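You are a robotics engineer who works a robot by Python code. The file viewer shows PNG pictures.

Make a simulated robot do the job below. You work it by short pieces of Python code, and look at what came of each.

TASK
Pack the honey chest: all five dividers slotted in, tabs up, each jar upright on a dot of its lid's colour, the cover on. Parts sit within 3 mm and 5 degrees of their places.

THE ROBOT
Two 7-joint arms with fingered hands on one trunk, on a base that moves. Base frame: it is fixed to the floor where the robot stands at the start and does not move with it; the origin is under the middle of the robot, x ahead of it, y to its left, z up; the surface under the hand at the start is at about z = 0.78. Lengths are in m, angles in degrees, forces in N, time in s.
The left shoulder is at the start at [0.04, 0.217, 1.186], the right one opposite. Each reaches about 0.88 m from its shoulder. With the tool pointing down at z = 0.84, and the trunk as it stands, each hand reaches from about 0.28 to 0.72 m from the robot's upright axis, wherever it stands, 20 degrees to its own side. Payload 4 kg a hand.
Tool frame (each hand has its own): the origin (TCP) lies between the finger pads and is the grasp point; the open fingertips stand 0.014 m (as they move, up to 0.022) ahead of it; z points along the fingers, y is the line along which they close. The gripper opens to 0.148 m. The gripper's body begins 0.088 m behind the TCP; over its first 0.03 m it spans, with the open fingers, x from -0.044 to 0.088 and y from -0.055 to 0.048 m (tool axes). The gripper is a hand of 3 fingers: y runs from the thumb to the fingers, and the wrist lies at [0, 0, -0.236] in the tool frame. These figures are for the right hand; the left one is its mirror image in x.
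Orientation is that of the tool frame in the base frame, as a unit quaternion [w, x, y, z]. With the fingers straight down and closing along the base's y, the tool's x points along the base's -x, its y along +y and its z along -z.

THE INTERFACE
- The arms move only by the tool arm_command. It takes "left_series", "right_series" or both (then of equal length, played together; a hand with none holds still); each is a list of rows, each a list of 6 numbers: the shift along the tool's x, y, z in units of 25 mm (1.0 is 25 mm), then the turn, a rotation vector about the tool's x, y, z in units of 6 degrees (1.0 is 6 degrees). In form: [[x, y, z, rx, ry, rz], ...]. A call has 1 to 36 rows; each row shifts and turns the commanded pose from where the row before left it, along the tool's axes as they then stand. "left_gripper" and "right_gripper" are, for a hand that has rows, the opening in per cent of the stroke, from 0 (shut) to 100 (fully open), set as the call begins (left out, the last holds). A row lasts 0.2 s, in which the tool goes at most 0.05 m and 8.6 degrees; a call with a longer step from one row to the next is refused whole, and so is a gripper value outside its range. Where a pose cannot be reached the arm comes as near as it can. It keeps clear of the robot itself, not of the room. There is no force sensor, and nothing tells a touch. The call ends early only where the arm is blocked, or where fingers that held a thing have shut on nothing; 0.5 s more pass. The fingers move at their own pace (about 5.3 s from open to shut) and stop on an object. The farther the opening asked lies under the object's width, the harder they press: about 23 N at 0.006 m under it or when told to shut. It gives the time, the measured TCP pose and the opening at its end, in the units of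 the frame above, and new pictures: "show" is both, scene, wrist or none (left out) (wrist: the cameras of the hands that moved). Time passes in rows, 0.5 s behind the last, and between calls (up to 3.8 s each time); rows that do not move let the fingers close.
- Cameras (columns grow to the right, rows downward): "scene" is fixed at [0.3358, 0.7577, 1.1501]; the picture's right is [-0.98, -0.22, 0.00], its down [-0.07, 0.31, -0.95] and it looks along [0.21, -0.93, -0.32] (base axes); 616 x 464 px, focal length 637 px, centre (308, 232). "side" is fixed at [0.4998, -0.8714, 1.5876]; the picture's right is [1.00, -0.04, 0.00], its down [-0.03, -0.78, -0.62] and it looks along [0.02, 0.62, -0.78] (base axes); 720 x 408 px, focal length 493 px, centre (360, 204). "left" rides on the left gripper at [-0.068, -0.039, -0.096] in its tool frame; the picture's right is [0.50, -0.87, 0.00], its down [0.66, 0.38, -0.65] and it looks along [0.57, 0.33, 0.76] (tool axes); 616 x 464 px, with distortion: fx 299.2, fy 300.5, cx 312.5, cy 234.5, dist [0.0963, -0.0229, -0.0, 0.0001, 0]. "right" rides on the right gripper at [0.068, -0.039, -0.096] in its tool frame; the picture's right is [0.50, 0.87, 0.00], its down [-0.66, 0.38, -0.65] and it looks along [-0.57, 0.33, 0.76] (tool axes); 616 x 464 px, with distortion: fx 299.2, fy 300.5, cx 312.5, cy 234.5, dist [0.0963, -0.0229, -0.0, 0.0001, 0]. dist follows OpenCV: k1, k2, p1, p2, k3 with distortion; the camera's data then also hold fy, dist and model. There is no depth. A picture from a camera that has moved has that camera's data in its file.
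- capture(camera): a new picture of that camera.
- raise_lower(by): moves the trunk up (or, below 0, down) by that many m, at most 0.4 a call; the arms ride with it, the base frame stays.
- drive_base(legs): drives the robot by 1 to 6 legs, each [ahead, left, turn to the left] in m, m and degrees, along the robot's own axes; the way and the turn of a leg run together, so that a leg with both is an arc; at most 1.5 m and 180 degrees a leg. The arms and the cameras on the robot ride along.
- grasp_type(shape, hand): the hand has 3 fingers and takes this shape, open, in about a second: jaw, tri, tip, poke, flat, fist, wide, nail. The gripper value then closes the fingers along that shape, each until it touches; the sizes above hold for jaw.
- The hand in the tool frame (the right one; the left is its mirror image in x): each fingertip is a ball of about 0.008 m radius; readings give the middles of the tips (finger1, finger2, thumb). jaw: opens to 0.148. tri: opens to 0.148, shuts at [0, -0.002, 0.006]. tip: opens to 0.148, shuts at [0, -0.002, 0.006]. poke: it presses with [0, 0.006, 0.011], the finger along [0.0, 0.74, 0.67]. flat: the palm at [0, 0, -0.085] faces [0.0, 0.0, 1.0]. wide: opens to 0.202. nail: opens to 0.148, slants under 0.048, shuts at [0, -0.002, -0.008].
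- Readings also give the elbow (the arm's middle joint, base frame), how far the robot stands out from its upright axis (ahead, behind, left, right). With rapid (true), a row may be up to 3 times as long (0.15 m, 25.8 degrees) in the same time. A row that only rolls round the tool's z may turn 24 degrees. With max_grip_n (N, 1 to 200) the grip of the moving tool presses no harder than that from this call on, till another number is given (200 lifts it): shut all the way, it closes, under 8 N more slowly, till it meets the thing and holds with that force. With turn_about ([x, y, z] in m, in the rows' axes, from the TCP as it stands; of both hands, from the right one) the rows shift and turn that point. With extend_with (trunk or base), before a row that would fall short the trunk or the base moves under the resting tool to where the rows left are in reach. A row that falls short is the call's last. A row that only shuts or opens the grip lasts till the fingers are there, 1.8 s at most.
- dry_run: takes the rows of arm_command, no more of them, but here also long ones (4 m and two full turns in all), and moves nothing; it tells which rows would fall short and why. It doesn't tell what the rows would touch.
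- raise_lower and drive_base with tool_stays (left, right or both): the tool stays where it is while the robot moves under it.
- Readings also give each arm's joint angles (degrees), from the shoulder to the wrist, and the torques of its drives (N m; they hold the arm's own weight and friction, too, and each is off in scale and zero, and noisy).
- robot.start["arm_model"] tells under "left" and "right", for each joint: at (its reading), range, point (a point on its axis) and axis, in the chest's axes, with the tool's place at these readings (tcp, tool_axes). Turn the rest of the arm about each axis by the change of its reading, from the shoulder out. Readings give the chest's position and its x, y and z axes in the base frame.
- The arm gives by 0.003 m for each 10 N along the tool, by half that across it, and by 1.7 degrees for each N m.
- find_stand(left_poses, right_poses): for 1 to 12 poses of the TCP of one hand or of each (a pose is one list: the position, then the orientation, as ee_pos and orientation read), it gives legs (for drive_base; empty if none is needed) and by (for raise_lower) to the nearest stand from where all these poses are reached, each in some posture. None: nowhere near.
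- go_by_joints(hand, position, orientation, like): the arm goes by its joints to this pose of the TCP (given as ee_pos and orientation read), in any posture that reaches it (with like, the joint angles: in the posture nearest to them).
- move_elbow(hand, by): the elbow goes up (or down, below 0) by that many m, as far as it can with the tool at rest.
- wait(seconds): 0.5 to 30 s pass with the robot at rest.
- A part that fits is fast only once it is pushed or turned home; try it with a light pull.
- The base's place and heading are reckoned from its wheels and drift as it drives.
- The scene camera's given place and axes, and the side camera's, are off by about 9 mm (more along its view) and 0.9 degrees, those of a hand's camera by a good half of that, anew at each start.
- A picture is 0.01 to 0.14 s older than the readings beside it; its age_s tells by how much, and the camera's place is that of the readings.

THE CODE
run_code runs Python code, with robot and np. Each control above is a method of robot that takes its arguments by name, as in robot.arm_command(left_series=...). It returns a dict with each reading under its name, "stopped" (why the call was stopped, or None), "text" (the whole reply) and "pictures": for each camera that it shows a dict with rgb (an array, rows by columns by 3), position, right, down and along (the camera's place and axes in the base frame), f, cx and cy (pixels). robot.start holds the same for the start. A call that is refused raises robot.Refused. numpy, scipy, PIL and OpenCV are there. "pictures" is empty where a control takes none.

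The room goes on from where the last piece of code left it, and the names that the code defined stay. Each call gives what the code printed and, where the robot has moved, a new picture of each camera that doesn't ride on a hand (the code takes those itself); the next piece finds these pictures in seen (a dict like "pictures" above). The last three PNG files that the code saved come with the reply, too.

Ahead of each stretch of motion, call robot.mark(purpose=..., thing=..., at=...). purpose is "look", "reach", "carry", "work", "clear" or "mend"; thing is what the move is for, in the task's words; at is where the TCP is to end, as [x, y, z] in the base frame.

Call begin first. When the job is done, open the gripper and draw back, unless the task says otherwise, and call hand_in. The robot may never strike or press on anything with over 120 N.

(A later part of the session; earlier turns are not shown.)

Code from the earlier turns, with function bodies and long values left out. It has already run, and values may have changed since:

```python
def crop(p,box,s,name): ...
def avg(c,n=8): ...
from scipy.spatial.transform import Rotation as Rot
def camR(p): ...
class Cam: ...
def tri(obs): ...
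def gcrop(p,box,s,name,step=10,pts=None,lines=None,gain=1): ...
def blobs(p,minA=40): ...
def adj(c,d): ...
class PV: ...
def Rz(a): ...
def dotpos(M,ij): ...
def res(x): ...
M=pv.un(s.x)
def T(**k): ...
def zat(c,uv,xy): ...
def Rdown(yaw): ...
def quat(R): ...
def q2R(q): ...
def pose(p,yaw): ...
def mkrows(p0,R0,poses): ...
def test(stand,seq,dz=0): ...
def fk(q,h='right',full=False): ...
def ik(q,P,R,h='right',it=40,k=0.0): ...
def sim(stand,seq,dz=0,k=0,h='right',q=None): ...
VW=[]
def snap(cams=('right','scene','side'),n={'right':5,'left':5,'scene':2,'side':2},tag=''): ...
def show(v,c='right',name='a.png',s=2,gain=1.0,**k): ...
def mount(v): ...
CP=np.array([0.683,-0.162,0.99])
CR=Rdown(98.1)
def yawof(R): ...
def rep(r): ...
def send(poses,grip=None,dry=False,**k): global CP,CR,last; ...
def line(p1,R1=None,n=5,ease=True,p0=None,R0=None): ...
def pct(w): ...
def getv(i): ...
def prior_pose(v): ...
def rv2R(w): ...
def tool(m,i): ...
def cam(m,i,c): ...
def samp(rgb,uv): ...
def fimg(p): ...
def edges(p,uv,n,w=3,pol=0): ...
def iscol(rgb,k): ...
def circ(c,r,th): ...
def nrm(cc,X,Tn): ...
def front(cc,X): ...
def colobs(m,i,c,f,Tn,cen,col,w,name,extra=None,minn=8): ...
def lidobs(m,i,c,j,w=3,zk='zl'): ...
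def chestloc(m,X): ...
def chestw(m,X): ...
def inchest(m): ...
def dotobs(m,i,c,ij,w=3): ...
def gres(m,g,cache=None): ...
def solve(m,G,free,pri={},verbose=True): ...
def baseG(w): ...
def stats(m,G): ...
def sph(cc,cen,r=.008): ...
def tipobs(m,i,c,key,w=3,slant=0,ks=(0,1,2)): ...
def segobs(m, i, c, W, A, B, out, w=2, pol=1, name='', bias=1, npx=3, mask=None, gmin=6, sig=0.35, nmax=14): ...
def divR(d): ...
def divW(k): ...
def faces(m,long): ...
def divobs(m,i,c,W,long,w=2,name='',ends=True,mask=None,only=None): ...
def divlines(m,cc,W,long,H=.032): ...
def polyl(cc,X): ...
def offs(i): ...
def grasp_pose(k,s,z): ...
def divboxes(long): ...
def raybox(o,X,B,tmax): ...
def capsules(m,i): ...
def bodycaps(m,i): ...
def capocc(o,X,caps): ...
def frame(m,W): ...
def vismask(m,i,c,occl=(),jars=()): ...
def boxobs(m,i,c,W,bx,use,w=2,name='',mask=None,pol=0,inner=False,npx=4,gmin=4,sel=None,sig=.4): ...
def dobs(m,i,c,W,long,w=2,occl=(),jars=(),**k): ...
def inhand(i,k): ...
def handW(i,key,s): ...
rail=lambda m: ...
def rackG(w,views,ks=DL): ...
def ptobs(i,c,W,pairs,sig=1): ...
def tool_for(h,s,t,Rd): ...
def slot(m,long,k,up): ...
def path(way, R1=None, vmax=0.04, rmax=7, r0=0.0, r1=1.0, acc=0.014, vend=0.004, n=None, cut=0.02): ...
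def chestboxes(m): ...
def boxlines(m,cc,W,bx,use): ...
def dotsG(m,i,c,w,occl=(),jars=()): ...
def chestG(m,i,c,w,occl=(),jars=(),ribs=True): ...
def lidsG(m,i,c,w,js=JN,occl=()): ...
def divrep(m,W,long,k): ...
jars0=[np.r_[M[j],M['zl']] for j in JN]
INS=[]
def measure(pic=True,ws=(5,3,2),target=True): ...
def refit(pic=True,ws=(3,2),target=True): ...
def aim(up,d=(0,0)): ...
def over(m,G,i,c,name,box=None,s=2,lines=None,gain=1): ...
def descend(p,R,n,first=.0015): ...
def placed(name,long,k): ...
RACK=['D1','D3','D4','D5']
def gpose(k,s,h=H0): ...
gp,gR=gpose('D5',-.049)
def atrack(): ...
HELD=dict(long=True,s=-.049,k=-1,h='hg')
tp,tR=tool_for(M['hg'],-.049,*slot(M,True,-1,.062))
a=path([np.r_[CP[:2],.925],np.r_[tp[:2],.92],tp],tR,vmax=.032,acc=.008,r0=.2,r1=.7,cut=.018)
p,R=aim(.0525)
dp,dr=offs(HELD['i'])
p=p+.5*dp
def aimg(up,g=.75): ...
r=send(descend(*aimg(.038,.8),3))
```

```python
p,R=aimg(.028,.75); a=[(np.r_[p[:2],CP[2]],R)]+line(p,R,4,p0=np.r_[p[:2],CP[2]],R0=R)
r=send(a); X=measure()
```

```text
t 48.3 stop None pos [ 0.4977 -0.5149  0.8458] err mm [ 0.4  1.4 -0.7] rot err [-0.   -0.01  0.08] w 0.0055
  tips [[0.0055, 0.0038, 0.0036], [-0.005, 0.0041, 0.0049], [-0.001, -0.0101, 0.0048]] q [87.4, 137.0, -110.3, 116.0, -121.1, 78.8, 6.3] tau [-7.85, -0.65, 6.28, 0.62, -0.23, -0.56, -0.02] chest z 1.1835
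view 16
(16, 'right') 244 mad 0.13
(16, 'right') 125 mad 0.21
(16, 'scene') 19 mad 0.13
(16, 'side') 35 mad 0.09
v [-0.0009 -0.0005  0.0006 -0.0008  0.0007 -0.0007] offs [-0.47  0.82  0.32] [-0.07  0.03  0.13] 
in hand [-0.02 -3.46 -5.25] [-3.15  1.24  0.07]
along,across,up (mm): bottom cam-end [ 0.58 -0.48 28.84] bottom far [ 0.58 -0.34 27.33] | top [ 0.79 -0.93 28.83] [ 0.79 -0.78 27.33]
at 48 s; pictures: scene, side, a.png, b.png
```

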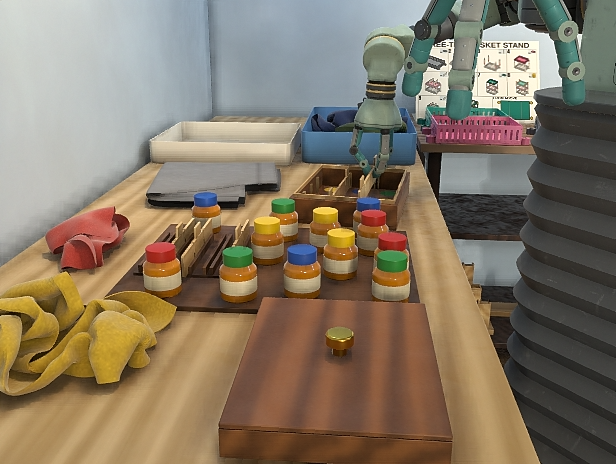

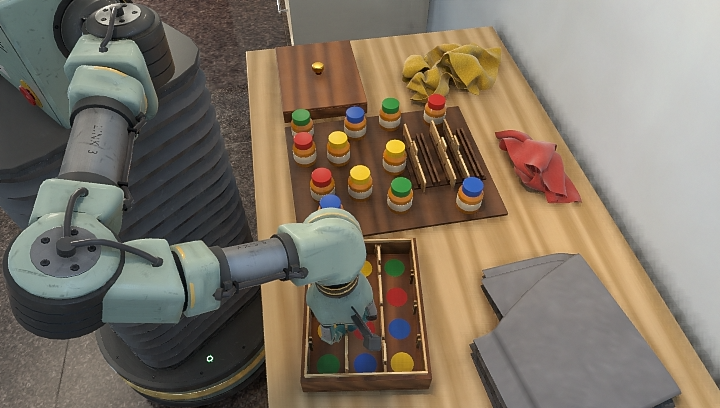

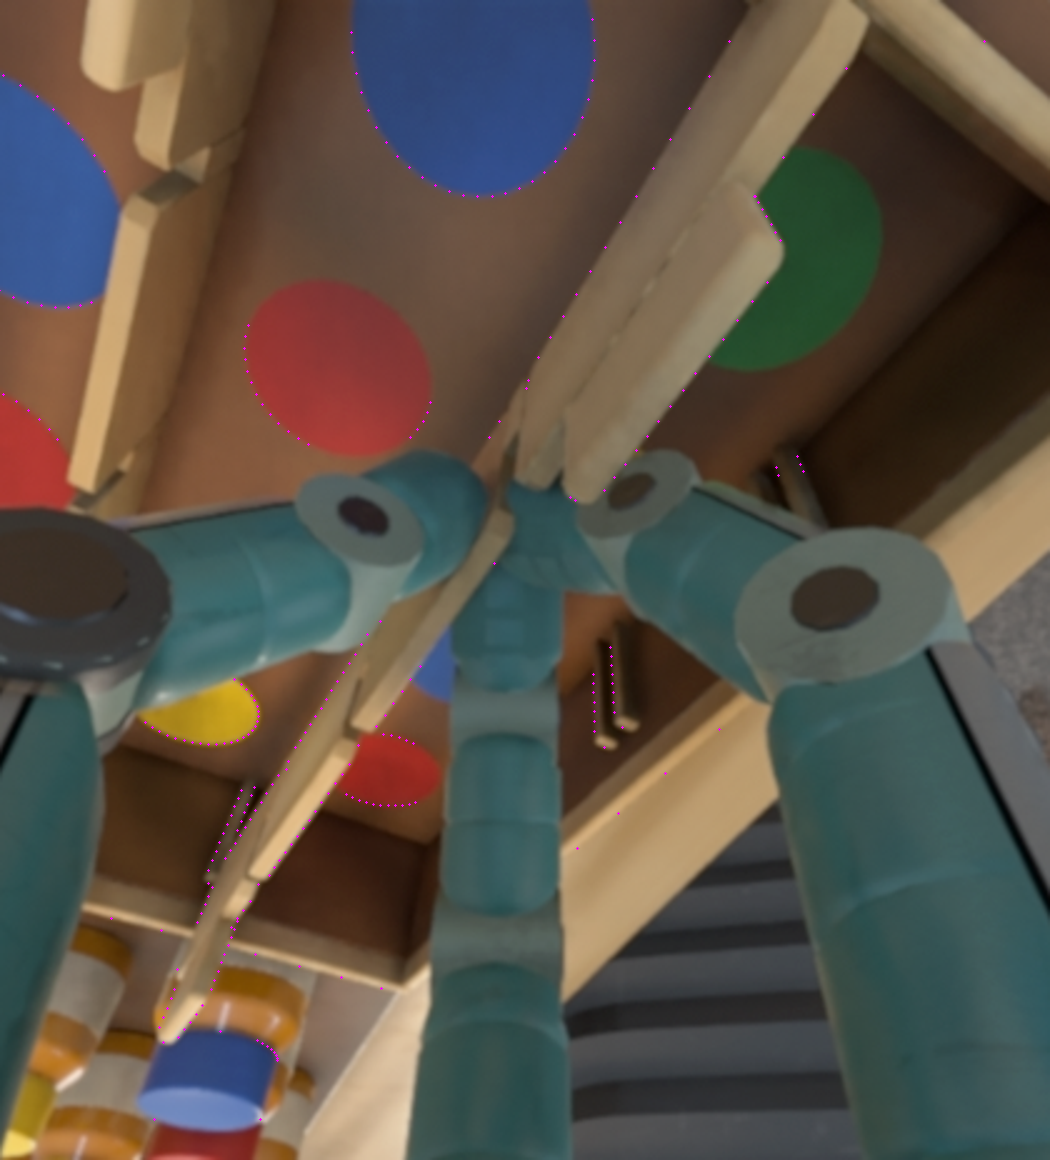

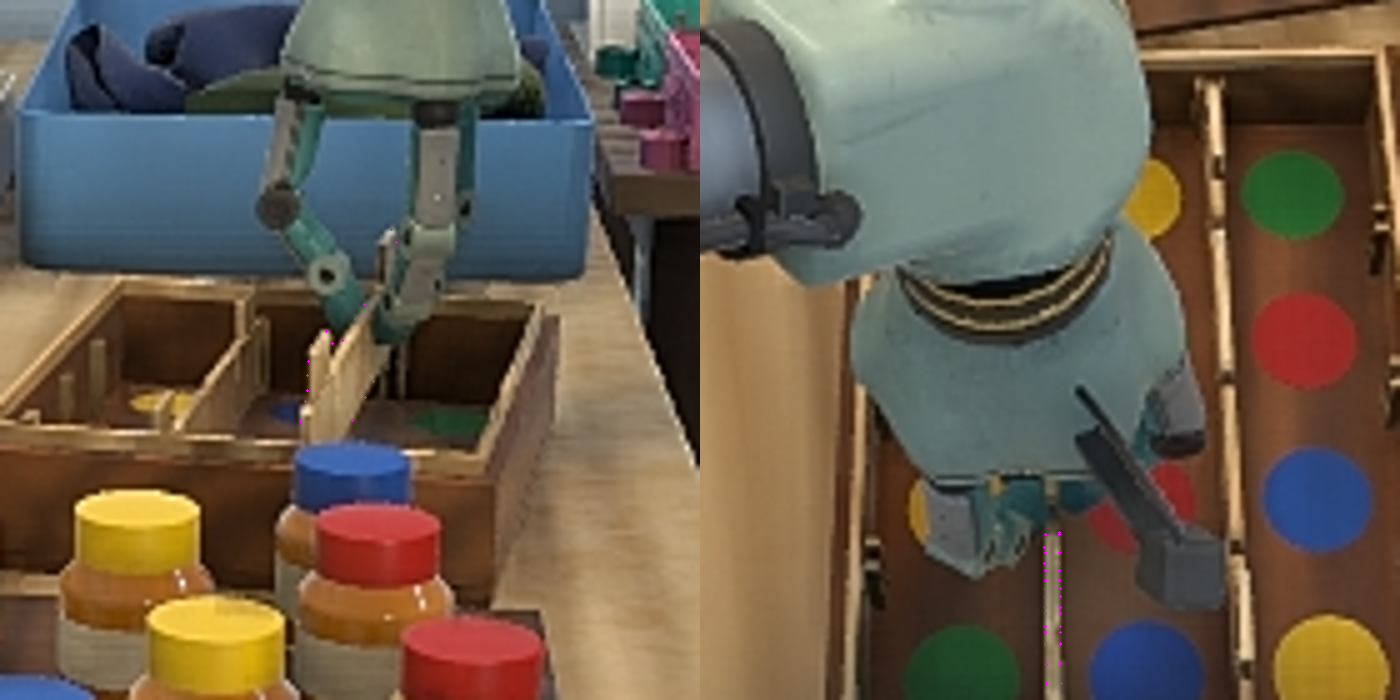

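```python
r=send(descend(CP+[-.0008,-.0005,-.0278],CR,5)); X=measure()
```

```text
t 49.9 stop None pos [ 0.4968 -0.516   0.8193] err mm [0.3 0.8 0.6] rot err [-0.   -0.01  0.08] w 0.0055
  tips [[0.0055, 0.0038, 0.0036], [-0.005, 0.0041, 0.0049], [-0.001, -0.0101, 0.0048]] q [90.2, 136.0, -116.0, 114.1, -122.9, 75.4, 7.8] tau [-7.14, -2.13, 5.83, 0.81, -0.26, -0.4, 0.02] chest z 1.1838
view 17
(17, 'right') 230 mad 0.17
(17, 'right') 120 mad 0.12
(17, 'scene') 14 mad 0.36
(17, 'side') 29 mad 0.19
v [-0.0002 -0.0003 -0.     -0.001   0.0011 -0.0007] offs [0.1  1.09 0.15] [-0.05  0.07  0.11] 
in hand [ 0.1  -3.5  -5.46] [-2.79  0.78  0.04]
along,across,up (mm): bottom cam-end [ 0.51 -0.49  0.46] bottom far [ 0.51 -0.33  1.01] | top [ 0.44 -0.74  0.46] [ 0.44 -0.58  1.01]
at 50 s; pictures: scene, side, a.png, b.png
```

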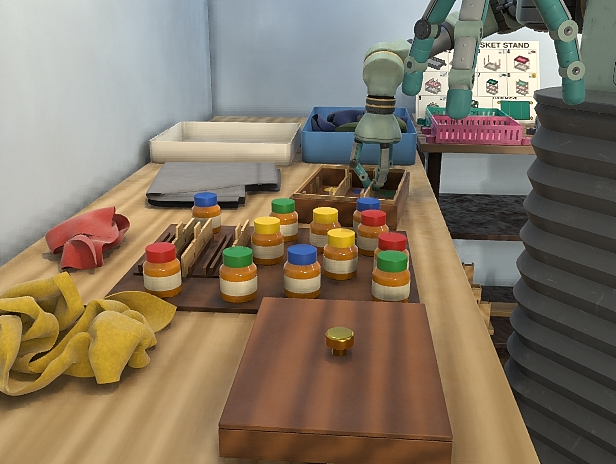

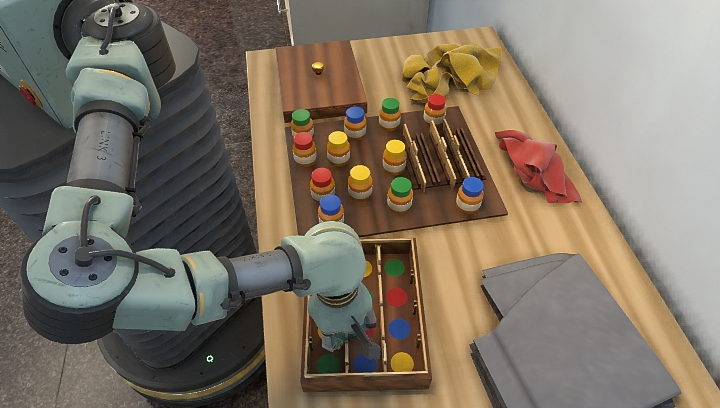

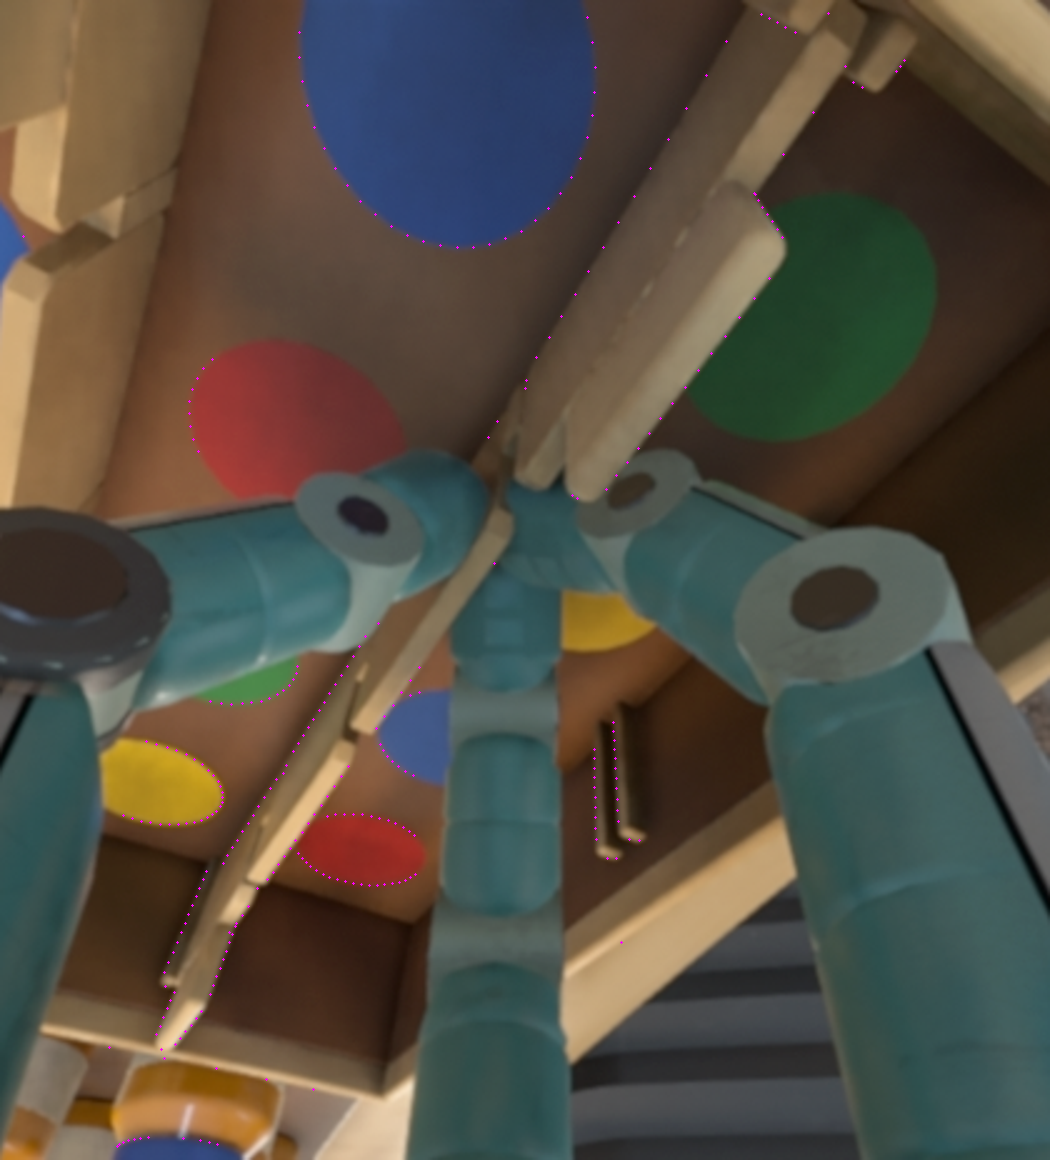

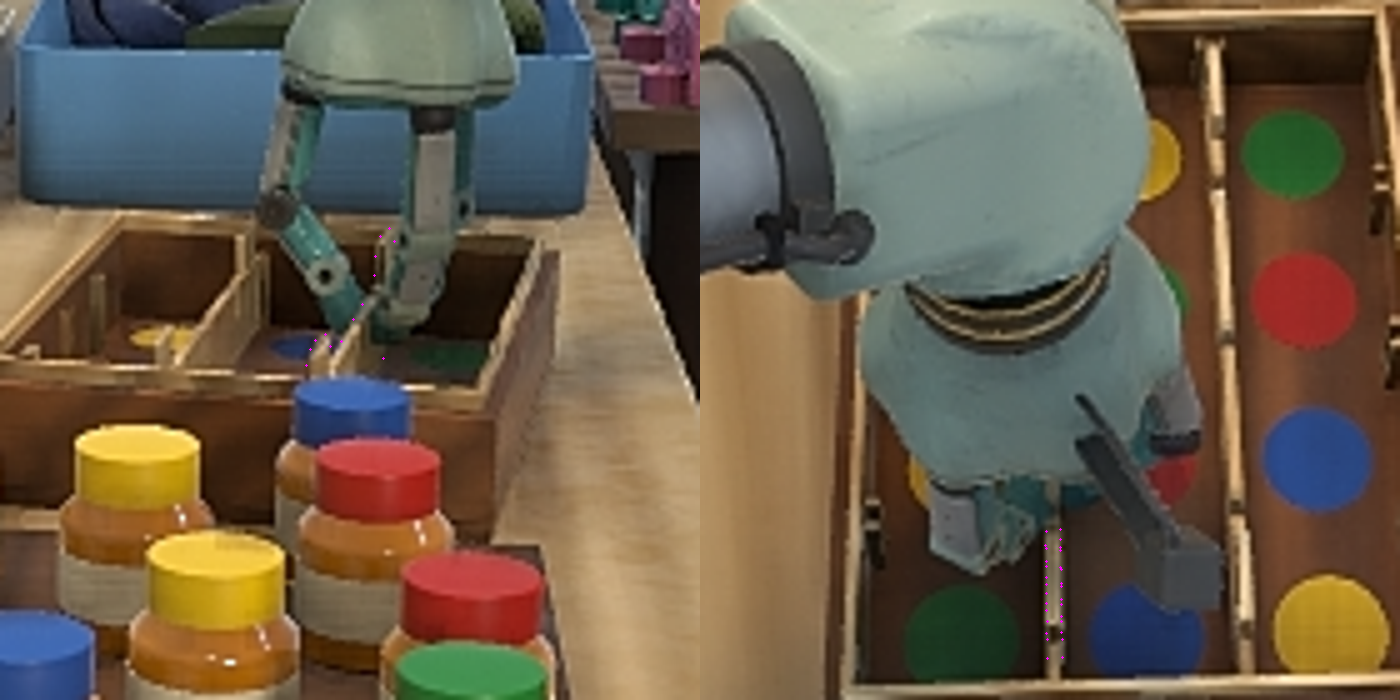

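```python
placed('L2',True,-1)
robot.mark(purpose='clear',thing='long divider',at=[float(x) for x in CP+[0,0,.05]])
r=send([(CP,CR)]*3+line(CP+[0,0,.05],n=4),grip=pct(.017))
v=snap(('right',)); show(v,name='b.png',s=1.5,gain=1.2); iL=len(VW)-1
HS=np.array([0,-.0033,.0148,np.radians(-2.4),0,0])
gp,gR=gpose('D4',0,HS); print(gp)
robot.mark(purpose='reach',thing='short divider',at=[float(x) for x in gp])
a=path([np.r_[CP[:2]+[.01,.02],.915],np.r_[gp[:2],.915],gp+[0,0,.025]],gR,r1=.8)
r=send(a+[(gp,gR)],dry=True)
if 'every row' in r['text']:
    r=send(a); dp,dr=atrack()
    VW[-1]['side']=avg('side',2); VW[-1]['scene']=avg('scene',2); gcrop(VW[-1]['side'],(290,225,445,400),6,'c.png',step=0)
```

```text
t 52.4 stop None pos [ 0.497  -0.517   0.8702] err mm [ 0.5 -0.2  1.5] rot err [-0.08 -0.09  0.07] w 0.0169
  tips [[0.0143, 0.0086, 0.0061], [-0.014, 0.0073, 0.0057], [-0.0004, -0.0164, 0.0069]] q [83.5, 138.2, -104.8, 117.5, -118.1, 80.6, 5.0] tau [-8.5, 0.88, 5.75, 0.84, -0.01, -0.09, -0.01] chest z 1.1797
view 18
[ 0.7369 -0.0928  0.8443]
every row is in reach
right fingertips at the last pose, as now bent (base frame): [[0.731, -0.108, 0.838], [0.727, -0.08, 0.838], [0.753, -0.09, 0.839]]
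t 56.8 stop None pos [ 0.736  -0.0928  0.8702] err mm [-0.9  0.   0.9] rot err [-0.21  0.11 -0.04] w 0.0169
  tips [[0.0143, 0.0086, 0.0061], [-0.014, 0.0073, 0.0057], [-0.0004, -0.0164, 0.0069]] q [78.1, 63.7, -84.6, 75.6, -126.0, 98.5, 21.5] tau [14.13, 2.44, 6.17, 1.26, -0.08, -0.1, 0.08] chest z 1.1772
view 19
(19, 'right') 136 mad 0.35
v [ 0.0004  0.0007 -0.      0.0015 -0.0012 -0.0009] offs [-0.32  0.71  1.14] [-0.06  0.05 -0.11]
at 57 s; pictures: scene, side, b.png, a.png, c.png
```

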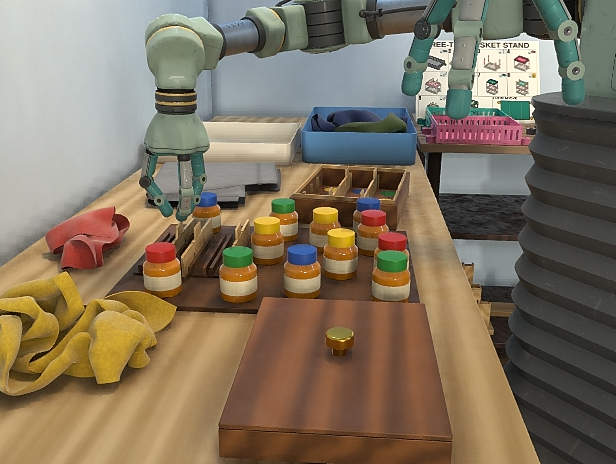

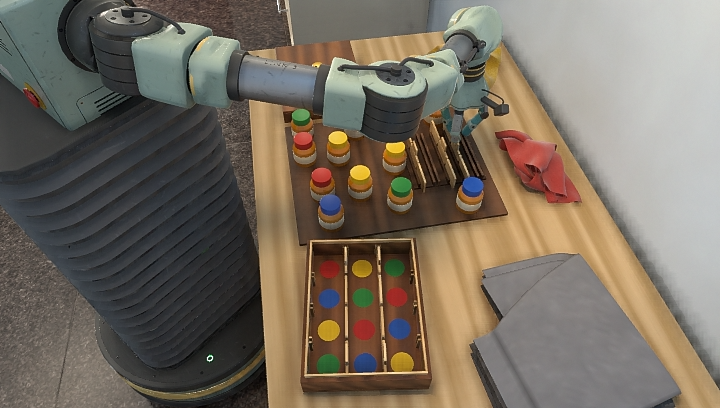

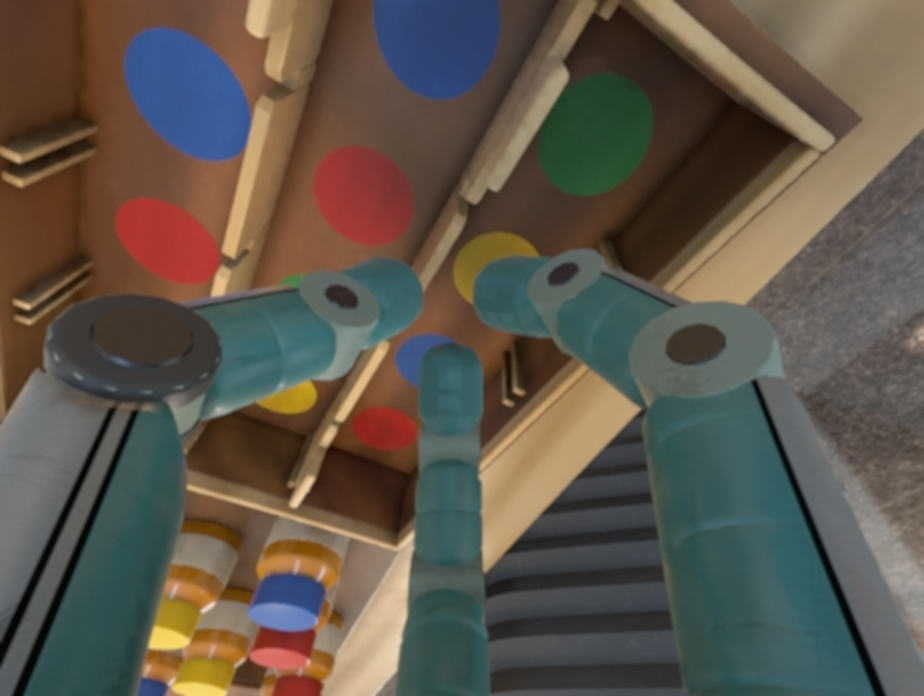

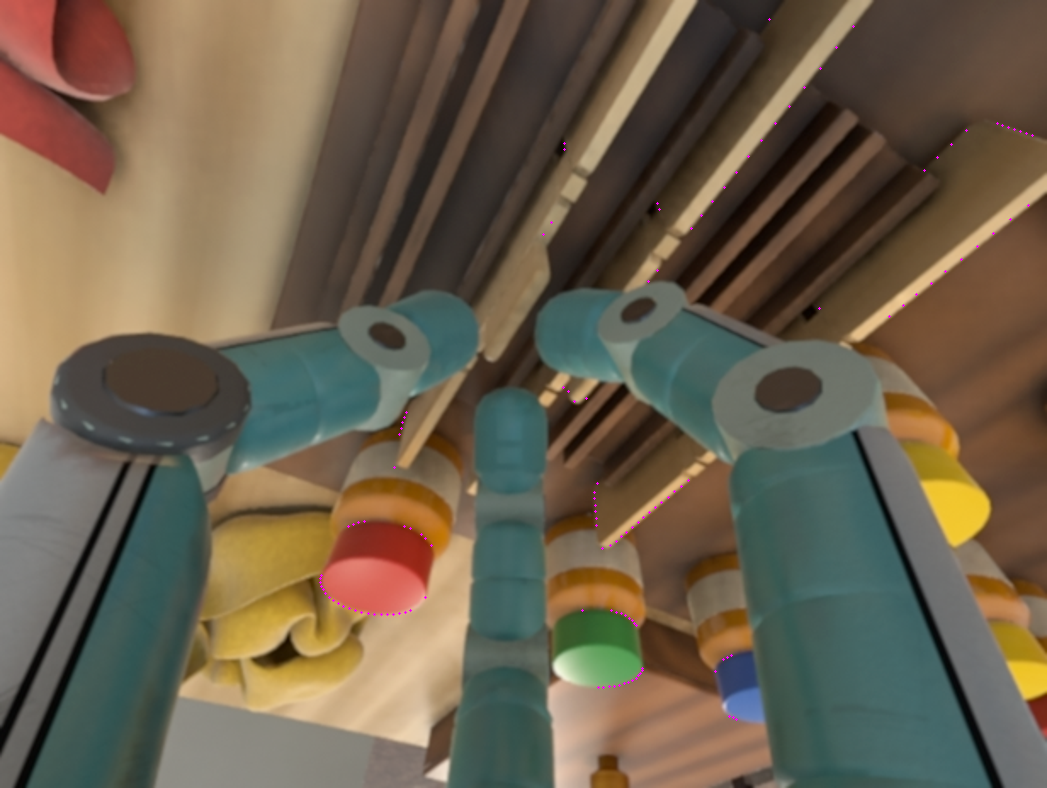

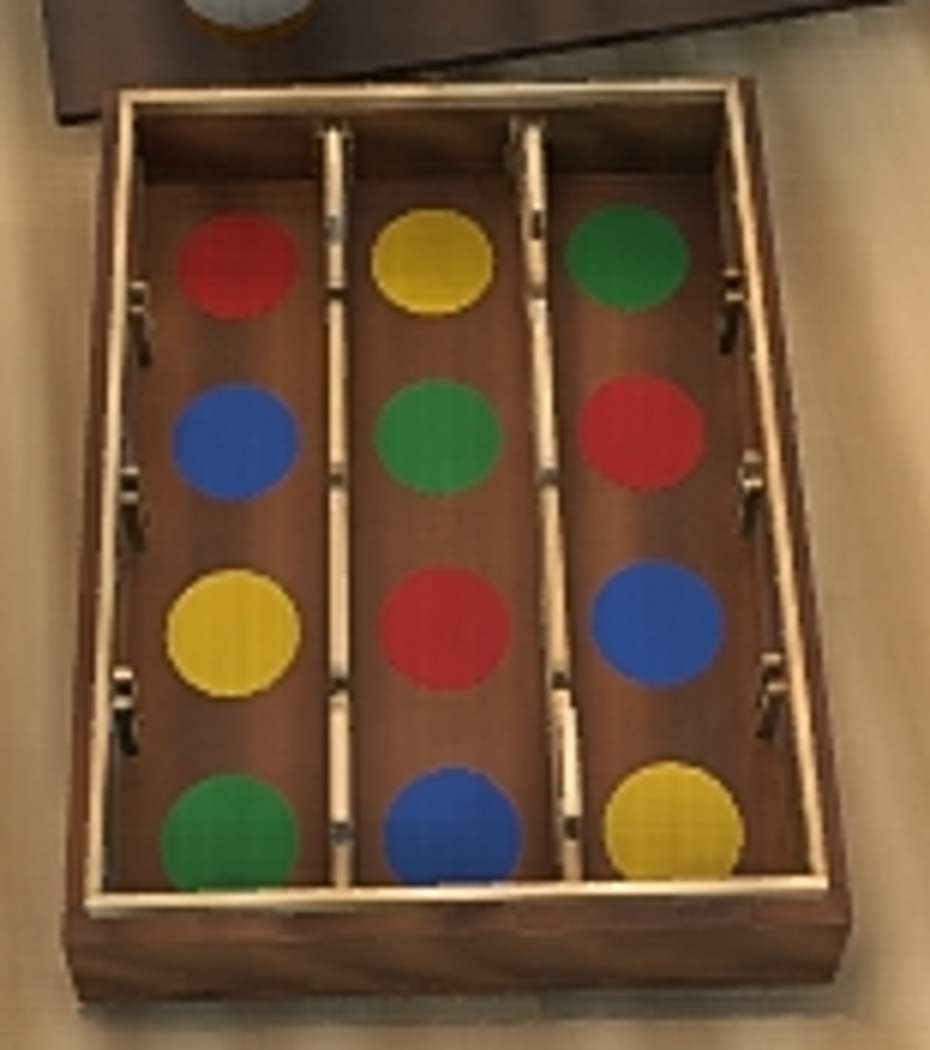

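```python
r=send(line(gp-.6*dp,gR,4))
r=send([(CP,CR)]*3,grip=0,max_grip_n=20)
assert .002<r['right_width']<.008
RACK.remove('D4'); M['hg']=HS.copy(); HELD=dict(long=False,s=0,k=0,h='hg')
robot.mark(purpose='carry',thing='short divider',at=[float(x) for x in tool_for(HS,0,*slot(M,False,0,0))[0]])
r=send(line(CP+[0,0,.08],n=7)); X=measure(ws=(8,5,3,2),target=False); iLift=HELD['i']
```

```text
t 58.0 stop None pos [ 0.7387 -0.0948  0.8424] err mm [ 1.6 -1.6 -1.2] rot err [-0.21  0.11 -0.04] w 0.0169
  tips [[0.0143, 0.0086, 0.0061], [-0.014, 0.0073, 0.0057], [-0.0004, -0.0164, 0.0069]] q [74.5, 63.0, -84.0, 74.0, -125.1, 94.5, 22.5] tau [14.14, 3.2, 6.02, 1.22, -0.03, -0.19, 0.04] chest z 1.1772
t 59.5 stop None pos [ 0.7387 -0.0949  0.8424] err mm [ 1.6 -1.7 -1.2] rot err [-0.21  0.11 -0.04] w 0.0037
  tips [[0.0045, 0.0042, 0.005], [-0.0044, 0.0037, 0.0048], [-0.0004, -0.0107, 0.0055]] q [74.4, 63.0, -83.9, 74.0, -125.1, 94.5, 22.6] tau [14.7, 2.77, 6.29, 1.07, -0.07, -0.14, 0.04] chest z 1.1772
t 61.3 stop None pos [ 0.738  -0.0926  0.9237] err mm [0.9 0.6 0.1] rot err [-0.21  0.11 -0.04] w 0.0037
  tips [[0.0045, 0.0042, 0.005], [-0.0044, 0.0037, 0.0048], [-0.0004, -0.0107, 0.0055]] q [85.2, 64.7, -85.6, 77.0, -128.0, 106.7, 18.0] tau [15.22, -0.18, 6.34, 0.66, -0.12, -0.06, -0.05] chest z 1.1772
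view 20
(20, 'right') 54 mad 0.25
(20, 'right') 67 mad 0.14
(20, 'scene') 32 mad 0.15
(20, 'side') 31 mad 0.12
v [-0.0004  0.      0.0006  0.0013 -0.0004  0.0002] offs [-0.04  0.17  0.35] [-0.1   0.06 -0.08] 
in hand [-2.18 -2.97 13.66] [-2.49 -0.67 -0.01]
at 61 s; pictures: scene, side, a.png, b.png
```

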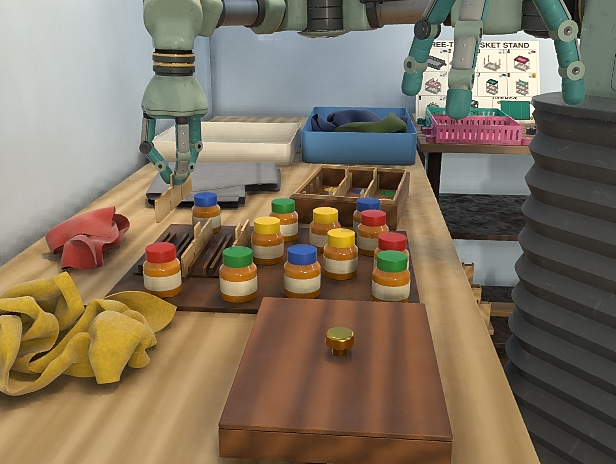

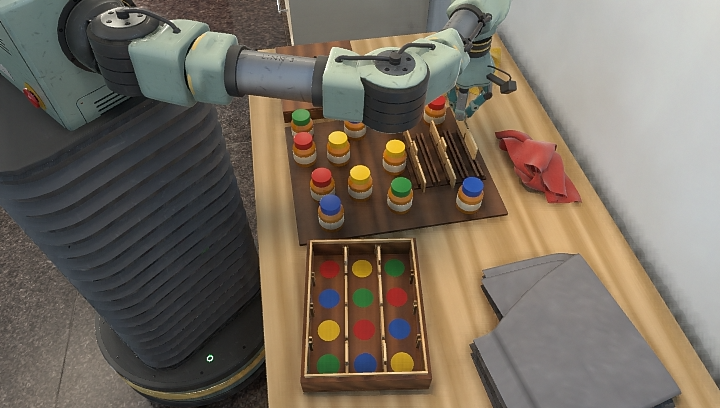

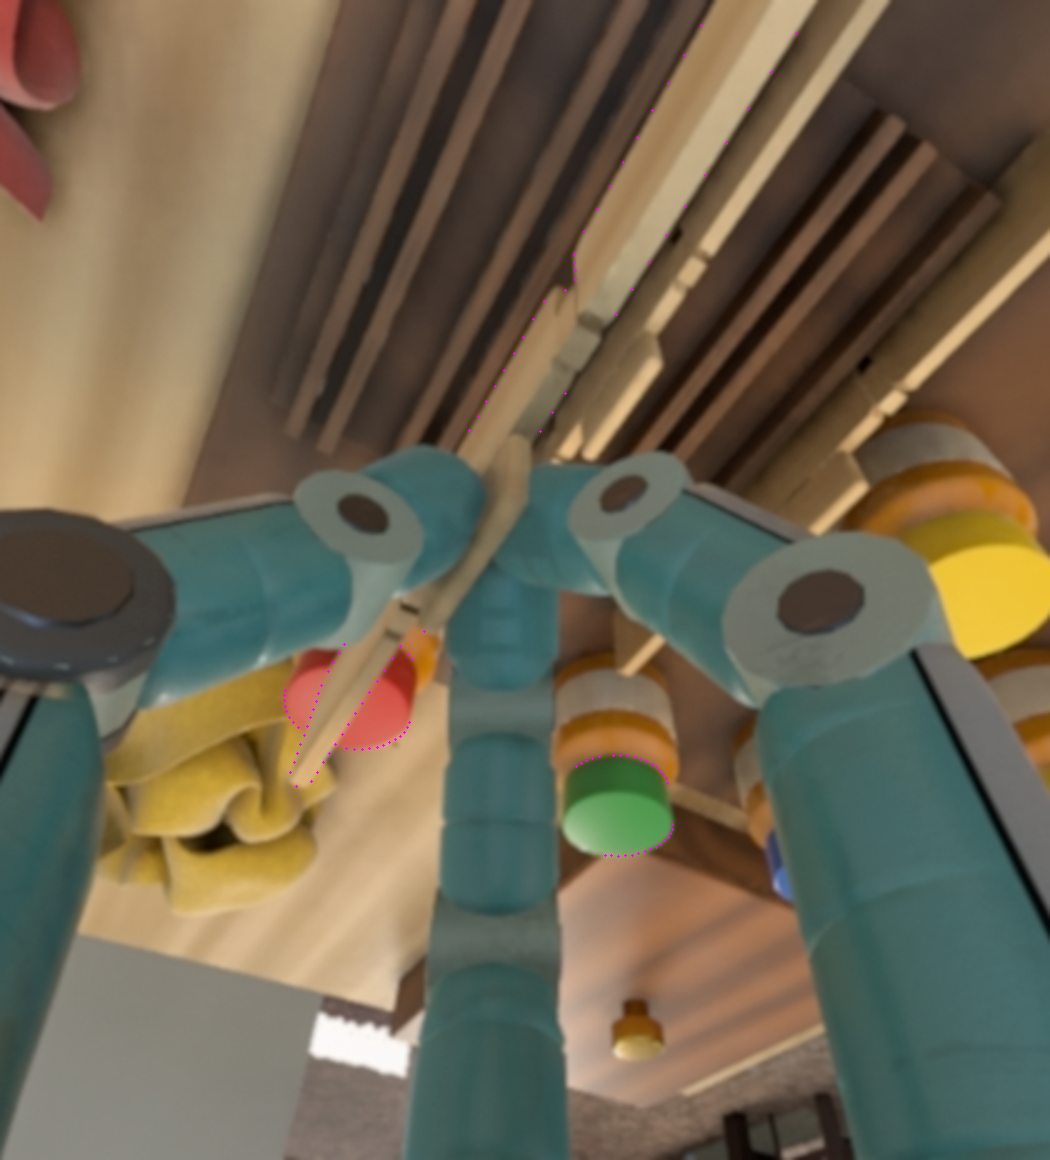

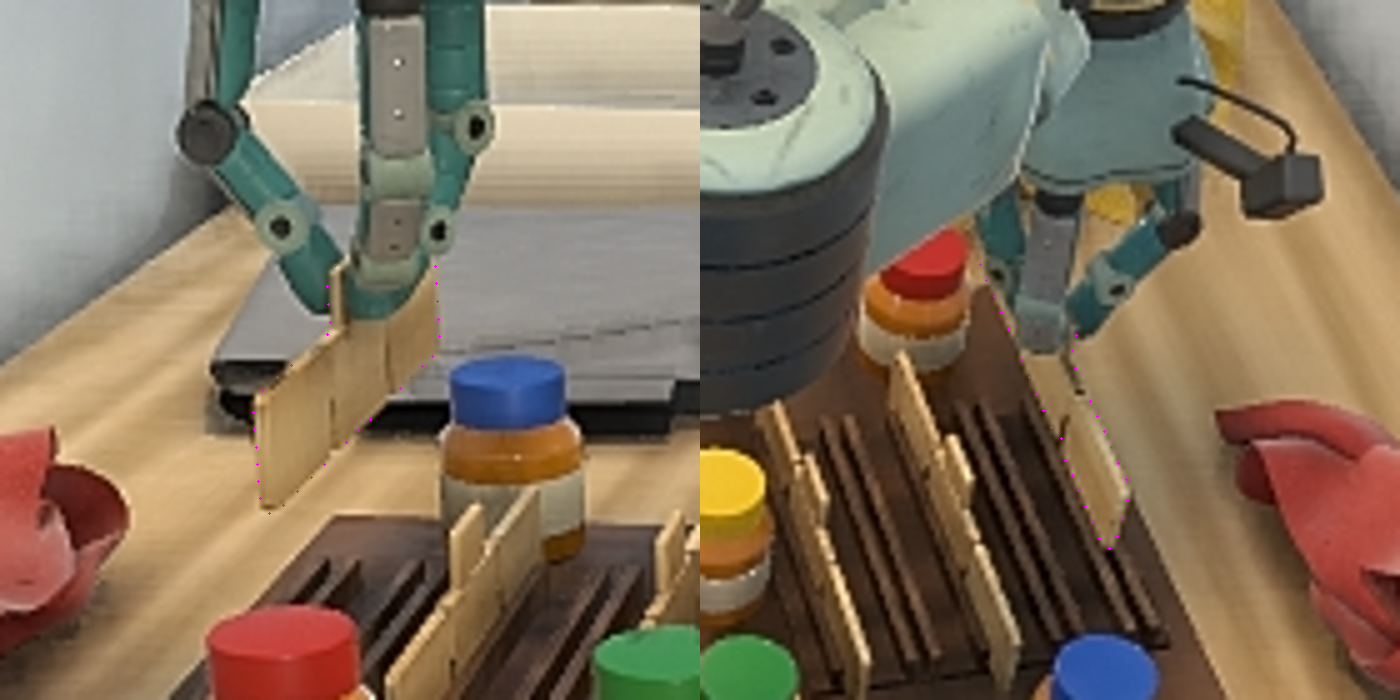

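```python
tp,tR=tool_for(M[HELD['h']],0,*slot(M,False,0,.056))
a=path([np.r_[tp[:2],.928],tp],tR,vmax=.035,acc=.009,r0=0,r1=.88,cut=.015,rmax=8); print(len(a))
r=send(a+[(tp-[0,0,.056],tR)],dry=True)
if 'every row' in r['text']:
    r=send(a); X=measure(ws=(6,4,3,2))
```

```text
19
every row is in reach
right fingertips at the last pose, as now bent (base frame): [[0.522, -0.46, 0.832], [0.532, -0.459, 0.832], [0.527, -0.475, 0.832]]
t 65.7 stop None pos [ 0.527  -0.4628  0.892 ] err mm [-0.2  0.7 -1.4] rot err [0.09 0.03 0.09] w 0.0037
  tips [[0.0045, 0.0042, 0.005], [-0.0044, 0.0037, 0.0048], [-0.0004, -0.0107, 0.0055]] q [83.6, 127.8, -99.7, 119.5, -122.9, 92.2, 103.2] tau [-5.49, 0.66, 6.21, 0.4, 0.07, 0.07, -0.04] chest z 1.1849
view 21
(21, 'right') 266 mad 0.18
(21, 'right') 64 mad 0.13
(21, 'scene') 60 mad 0.21
(21, 'side') 57 mad 0.21
v [-0.001  -0.0015  0.0006 -0.0007 -0.0001 -0.0017] offs [-1.44 -0.71 -0.81] [ 0.03  0.04 -0.02] 
in hand [-1.97 -3.07 13.46] [-2.54 -0.65  0.06]
along,across,up (mm): bottom cam-end [-1.69 -0.59 55.48] bottom far [-1.69 -0.89 55.3 ] | top [-1.66 -0.63 55.48] [-1.66 -0.93 55.3 ]
at 66 s; pictures: scene, side, a.png, b.png
```

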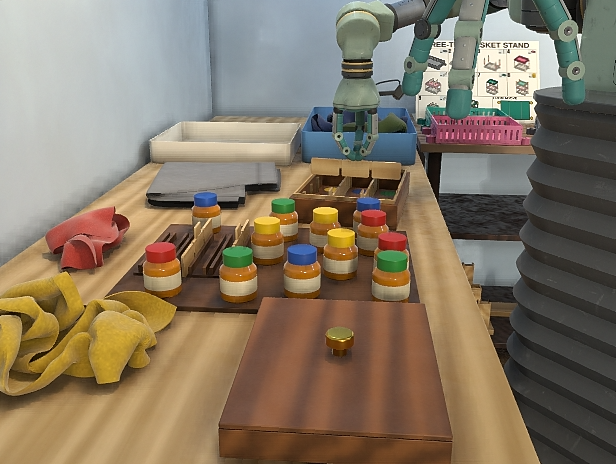

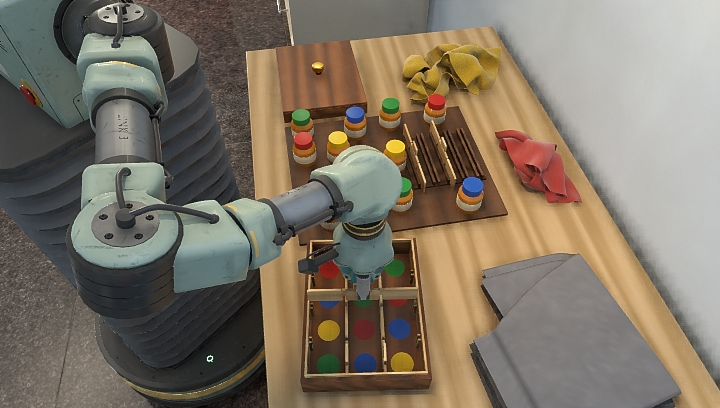

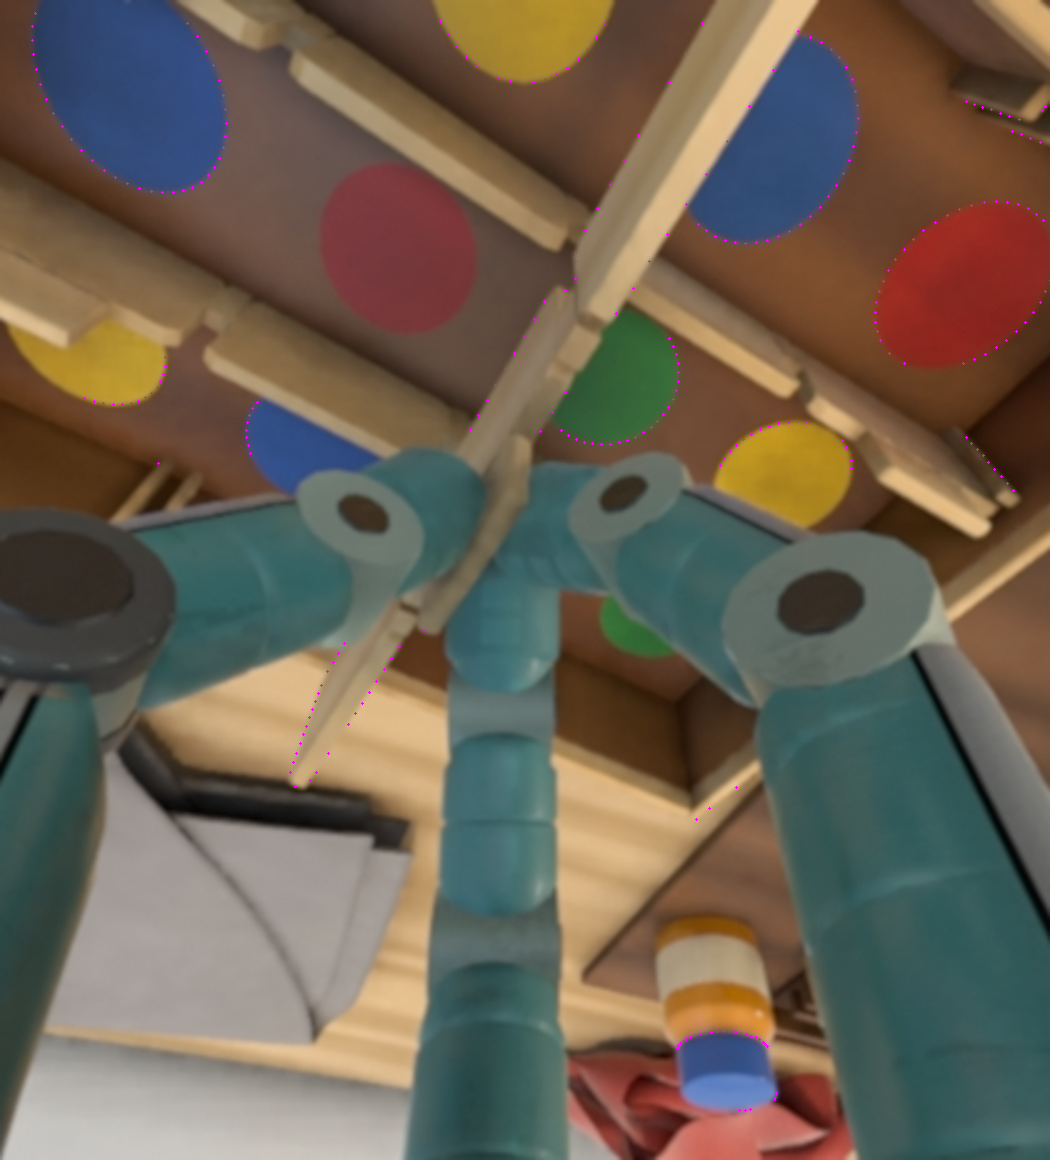

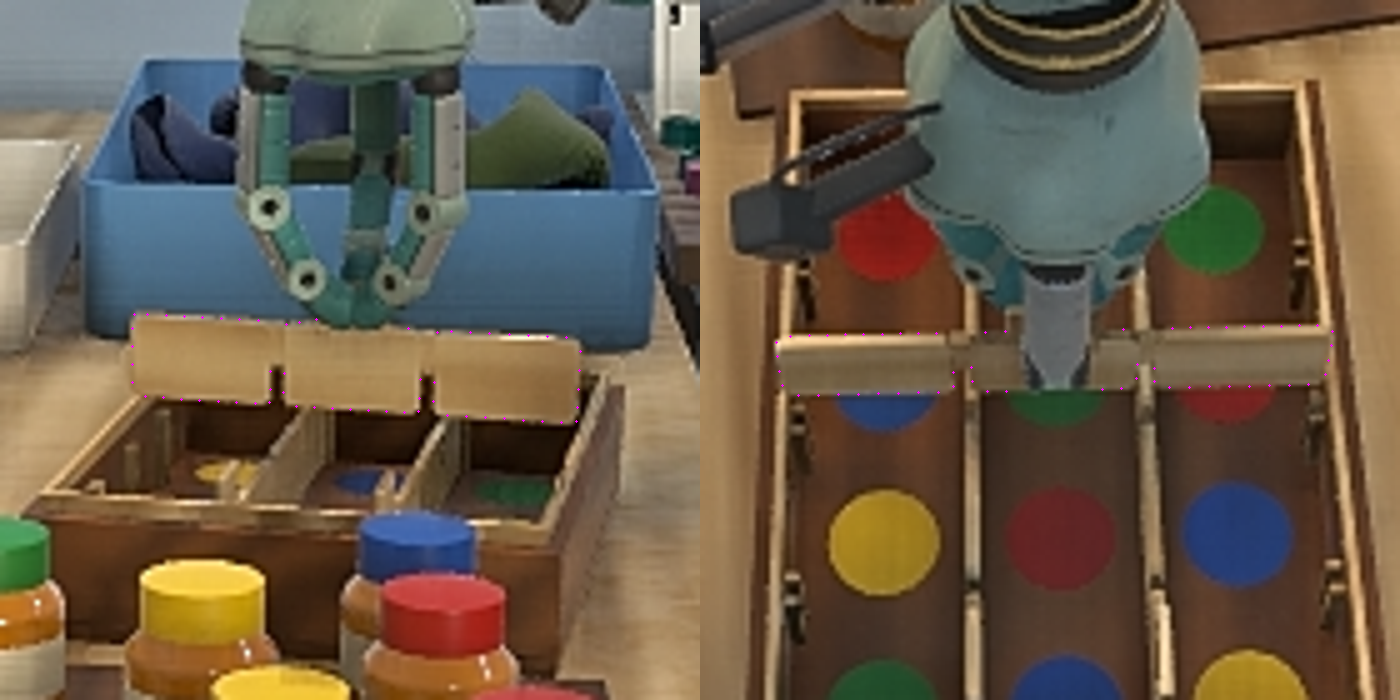

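```python
def chestcheck(i,apply=False,jars=()):
    m=dict(M); m['chest']=M['chest'].copy(); pr={'chest':(M['chest'].copy(),np.array([.01,.01,1e-5,.05,1e-6]))}
    for w in (2.5,1.5):
        G=chestG(m,i,'side',w,INS,jars)+chestG(m,i,'scene',w,INS,list(jars0)+list(jars)); solve(m,G,['chest'],pr,verbose=False)
    d=m['chest']-M['chest']; print('chest moved',(d[:2]*1e3).round(2),np.degrees(d[3]).round(2))
    if apply: M['chest']=m['chest']
chestcheck(19)
M['v18']=np.zeros(6); M['v11']=np.zeros(6)
for i,oc in((18,INS),(11,INS[:1])):
    for w in (4,2): solve(M,chestG(M,i,'right',w,oc),[f'v{i}'],verbose=False)
me=[(handW(21,'h21',0),divboxes(False))]; CB=[(chestw,chestboxes)]
for w in (3,2):
    G=dobs(M,18,'right',divW('L1'),True,w,CB+INS[1:])+dobs(M,18,'right',divW('L2'),True,w,CB+INS[:1])+dobs(M,11,'right',divW('L1'),True,w,CB)
    G+=dobs(M,21,'right',divW('L1'),True,w,CB+INS[1:]+me)+dobs(M,21,'right',divW('L2'),True,w,CB+INS[:1]+me)
    solve(M,G,['L1','L2'],verbose=False)
stats(M,G); divrep(M,divW('L1'),True,1); divrep(M,divW('L2'),True,-1);
```

```text
chest moved [-0.   -0.03] 0.01
(18, 'right') 155 mad 0.37
(11, 'right') 113 mad 0.21
(21, 'right') 154 mad 0.23
along,across,up (mm): bottom cam-end [ 0.43 -0.23 -0.1 ] bottom far [0.43 0.09 0.66] | top [ 0.33 -0.22 -0.1 ] [0.33 0.1  0.66]
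along,across,up (mm): bottom cam-end [ 0.79 -0.64 -0.34] bottom far [ 0.79 -0.63  0.66] | top [ 0.66 -0.6  -0.34] [ 0.66 -0.58  0.66]
at 66 s; pictures: none, as the robot has not moved
```

```python
def aimg(up,g=.75,d=(0,0)):
    p,R=aim(up,d); R=rv2R(g*Rot.from_matrix(R@CR.T).as_rotvec())@CR; p[:2]=CP[:2]+g*(p[:2]-CP[:2]); return p,R
def descend(p,R,n,first=.0015):
    a=[(np.r_[p[:2],CP[2]-first],R)]
    return a+line(p,R,n,ease=True,p0=a[0][0],R0=R)
DD=(.0003,.0003)
r=send(descend(*aimg(.0385,.8,DD),4)); X=measure(pic=False)
```

```text
t 67.1 stop None pos [ 0.5279 -0.4611  0.8763] err mm [-0.8  1.5 -0.2] rot err [ 0.03  0.19 -0.11] w 0.0037
  tips [[0.0045, 0.0042, 0.005], [-0.0044, 0.0037, 0.0048], [-0.0004, -0.0107, 0.0055]] q [86.0, 127.0, -103.5, 119.0, -124.6, 91.0, 104.3] tau [-4.96, -0.17, 6.16, 1.15, -0.04, -0.13, -0.02] chest z 1.1846
view 22
(22, 'right') 251 mad 0.17
(22, 'right') 64 mad 0.09
(22, 'scene') 52 mad 0.22
(22, 'side') 52 mad 0.15
v [-0.001  -0.0006 -0.0001  0.0008  0.0006 -0.0005] offs [-1.91  0.54 -0.26] [ 0.09  0.17 -0.09] 
in hand [-2.21 -3.04 13.42] [-2.49 -0.72  0.08]
along,across,up (mm): bottom cam-end [-0.38  1.57 39.19] bottom far [-0.38  1.25 38.96] | top [-0.34  1.55 39.19] [-0.34  1.23 38.96]
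at 67 s; pictures: scene, side
```

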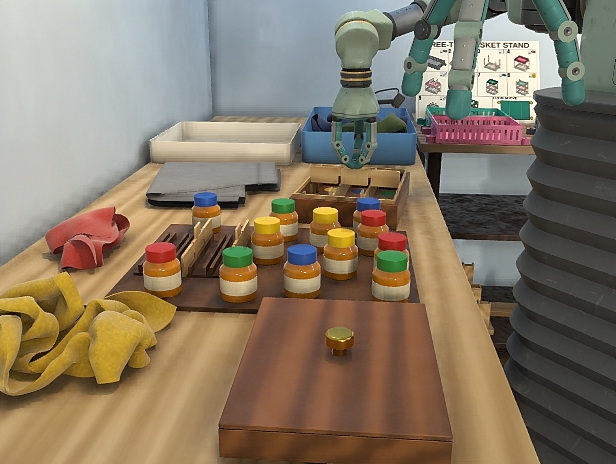

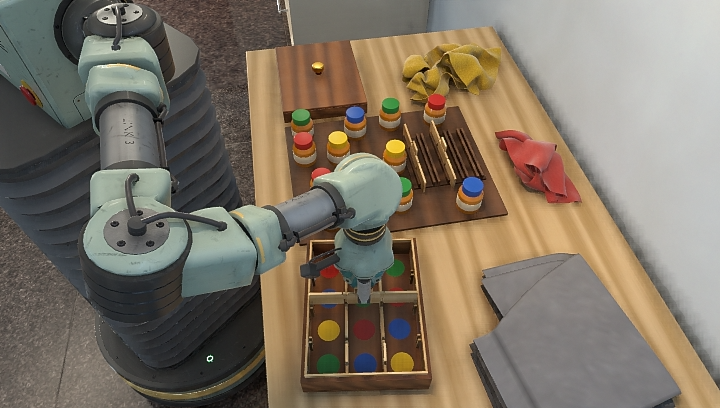

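```python
r=send(line(*aimg(.0365,.85,DD),n=2)); X=measure(pic=False)
```

```text
t 68.0 stop None pos [ 0.5273 -0.4622  0.8738] err mm [-1.9  1.3 -0.1] rot err [ 0.29  0.14 -0.08] w 0.0037
  tips [[0.0045, 0.0042, 0.005], [-0.0044, 0.0037, 0.0048], [-0.0004, -0.0107, 0.0055]] q [86.2, 127.1, -103.9, 118.9, -124.7, 90.7, 104.4] tau [-4.98, -0.24, 5.67, 0.69, -0.02, -0.04, -0.03] chest z 1.1847
view 23
(23, 'right') 236 mad 0.16
(23, 'right') 65 mad 0.11
(23, 'scene') 53 mad 0.19
(23, 'side') 52 mad 0.17
v [-0.0012 -0.0001  0.0002 -0.0006  0.0009  0.    ] offs [-2.63  0.76  0.26] [ 0.18  0.22 -0.17] 
in hand [-2.08 -3.08 13.24] [-2.55 -0.98  0.27]
along,across,up (mm): bottom cam-end [-0.55  1.21 36.88] bottom far [-0.55  0.32 37.53] | top [-0.67  1.12 36.88] [-0.67  0.23 37.53]
at 68 s; pictures: scene, side
```

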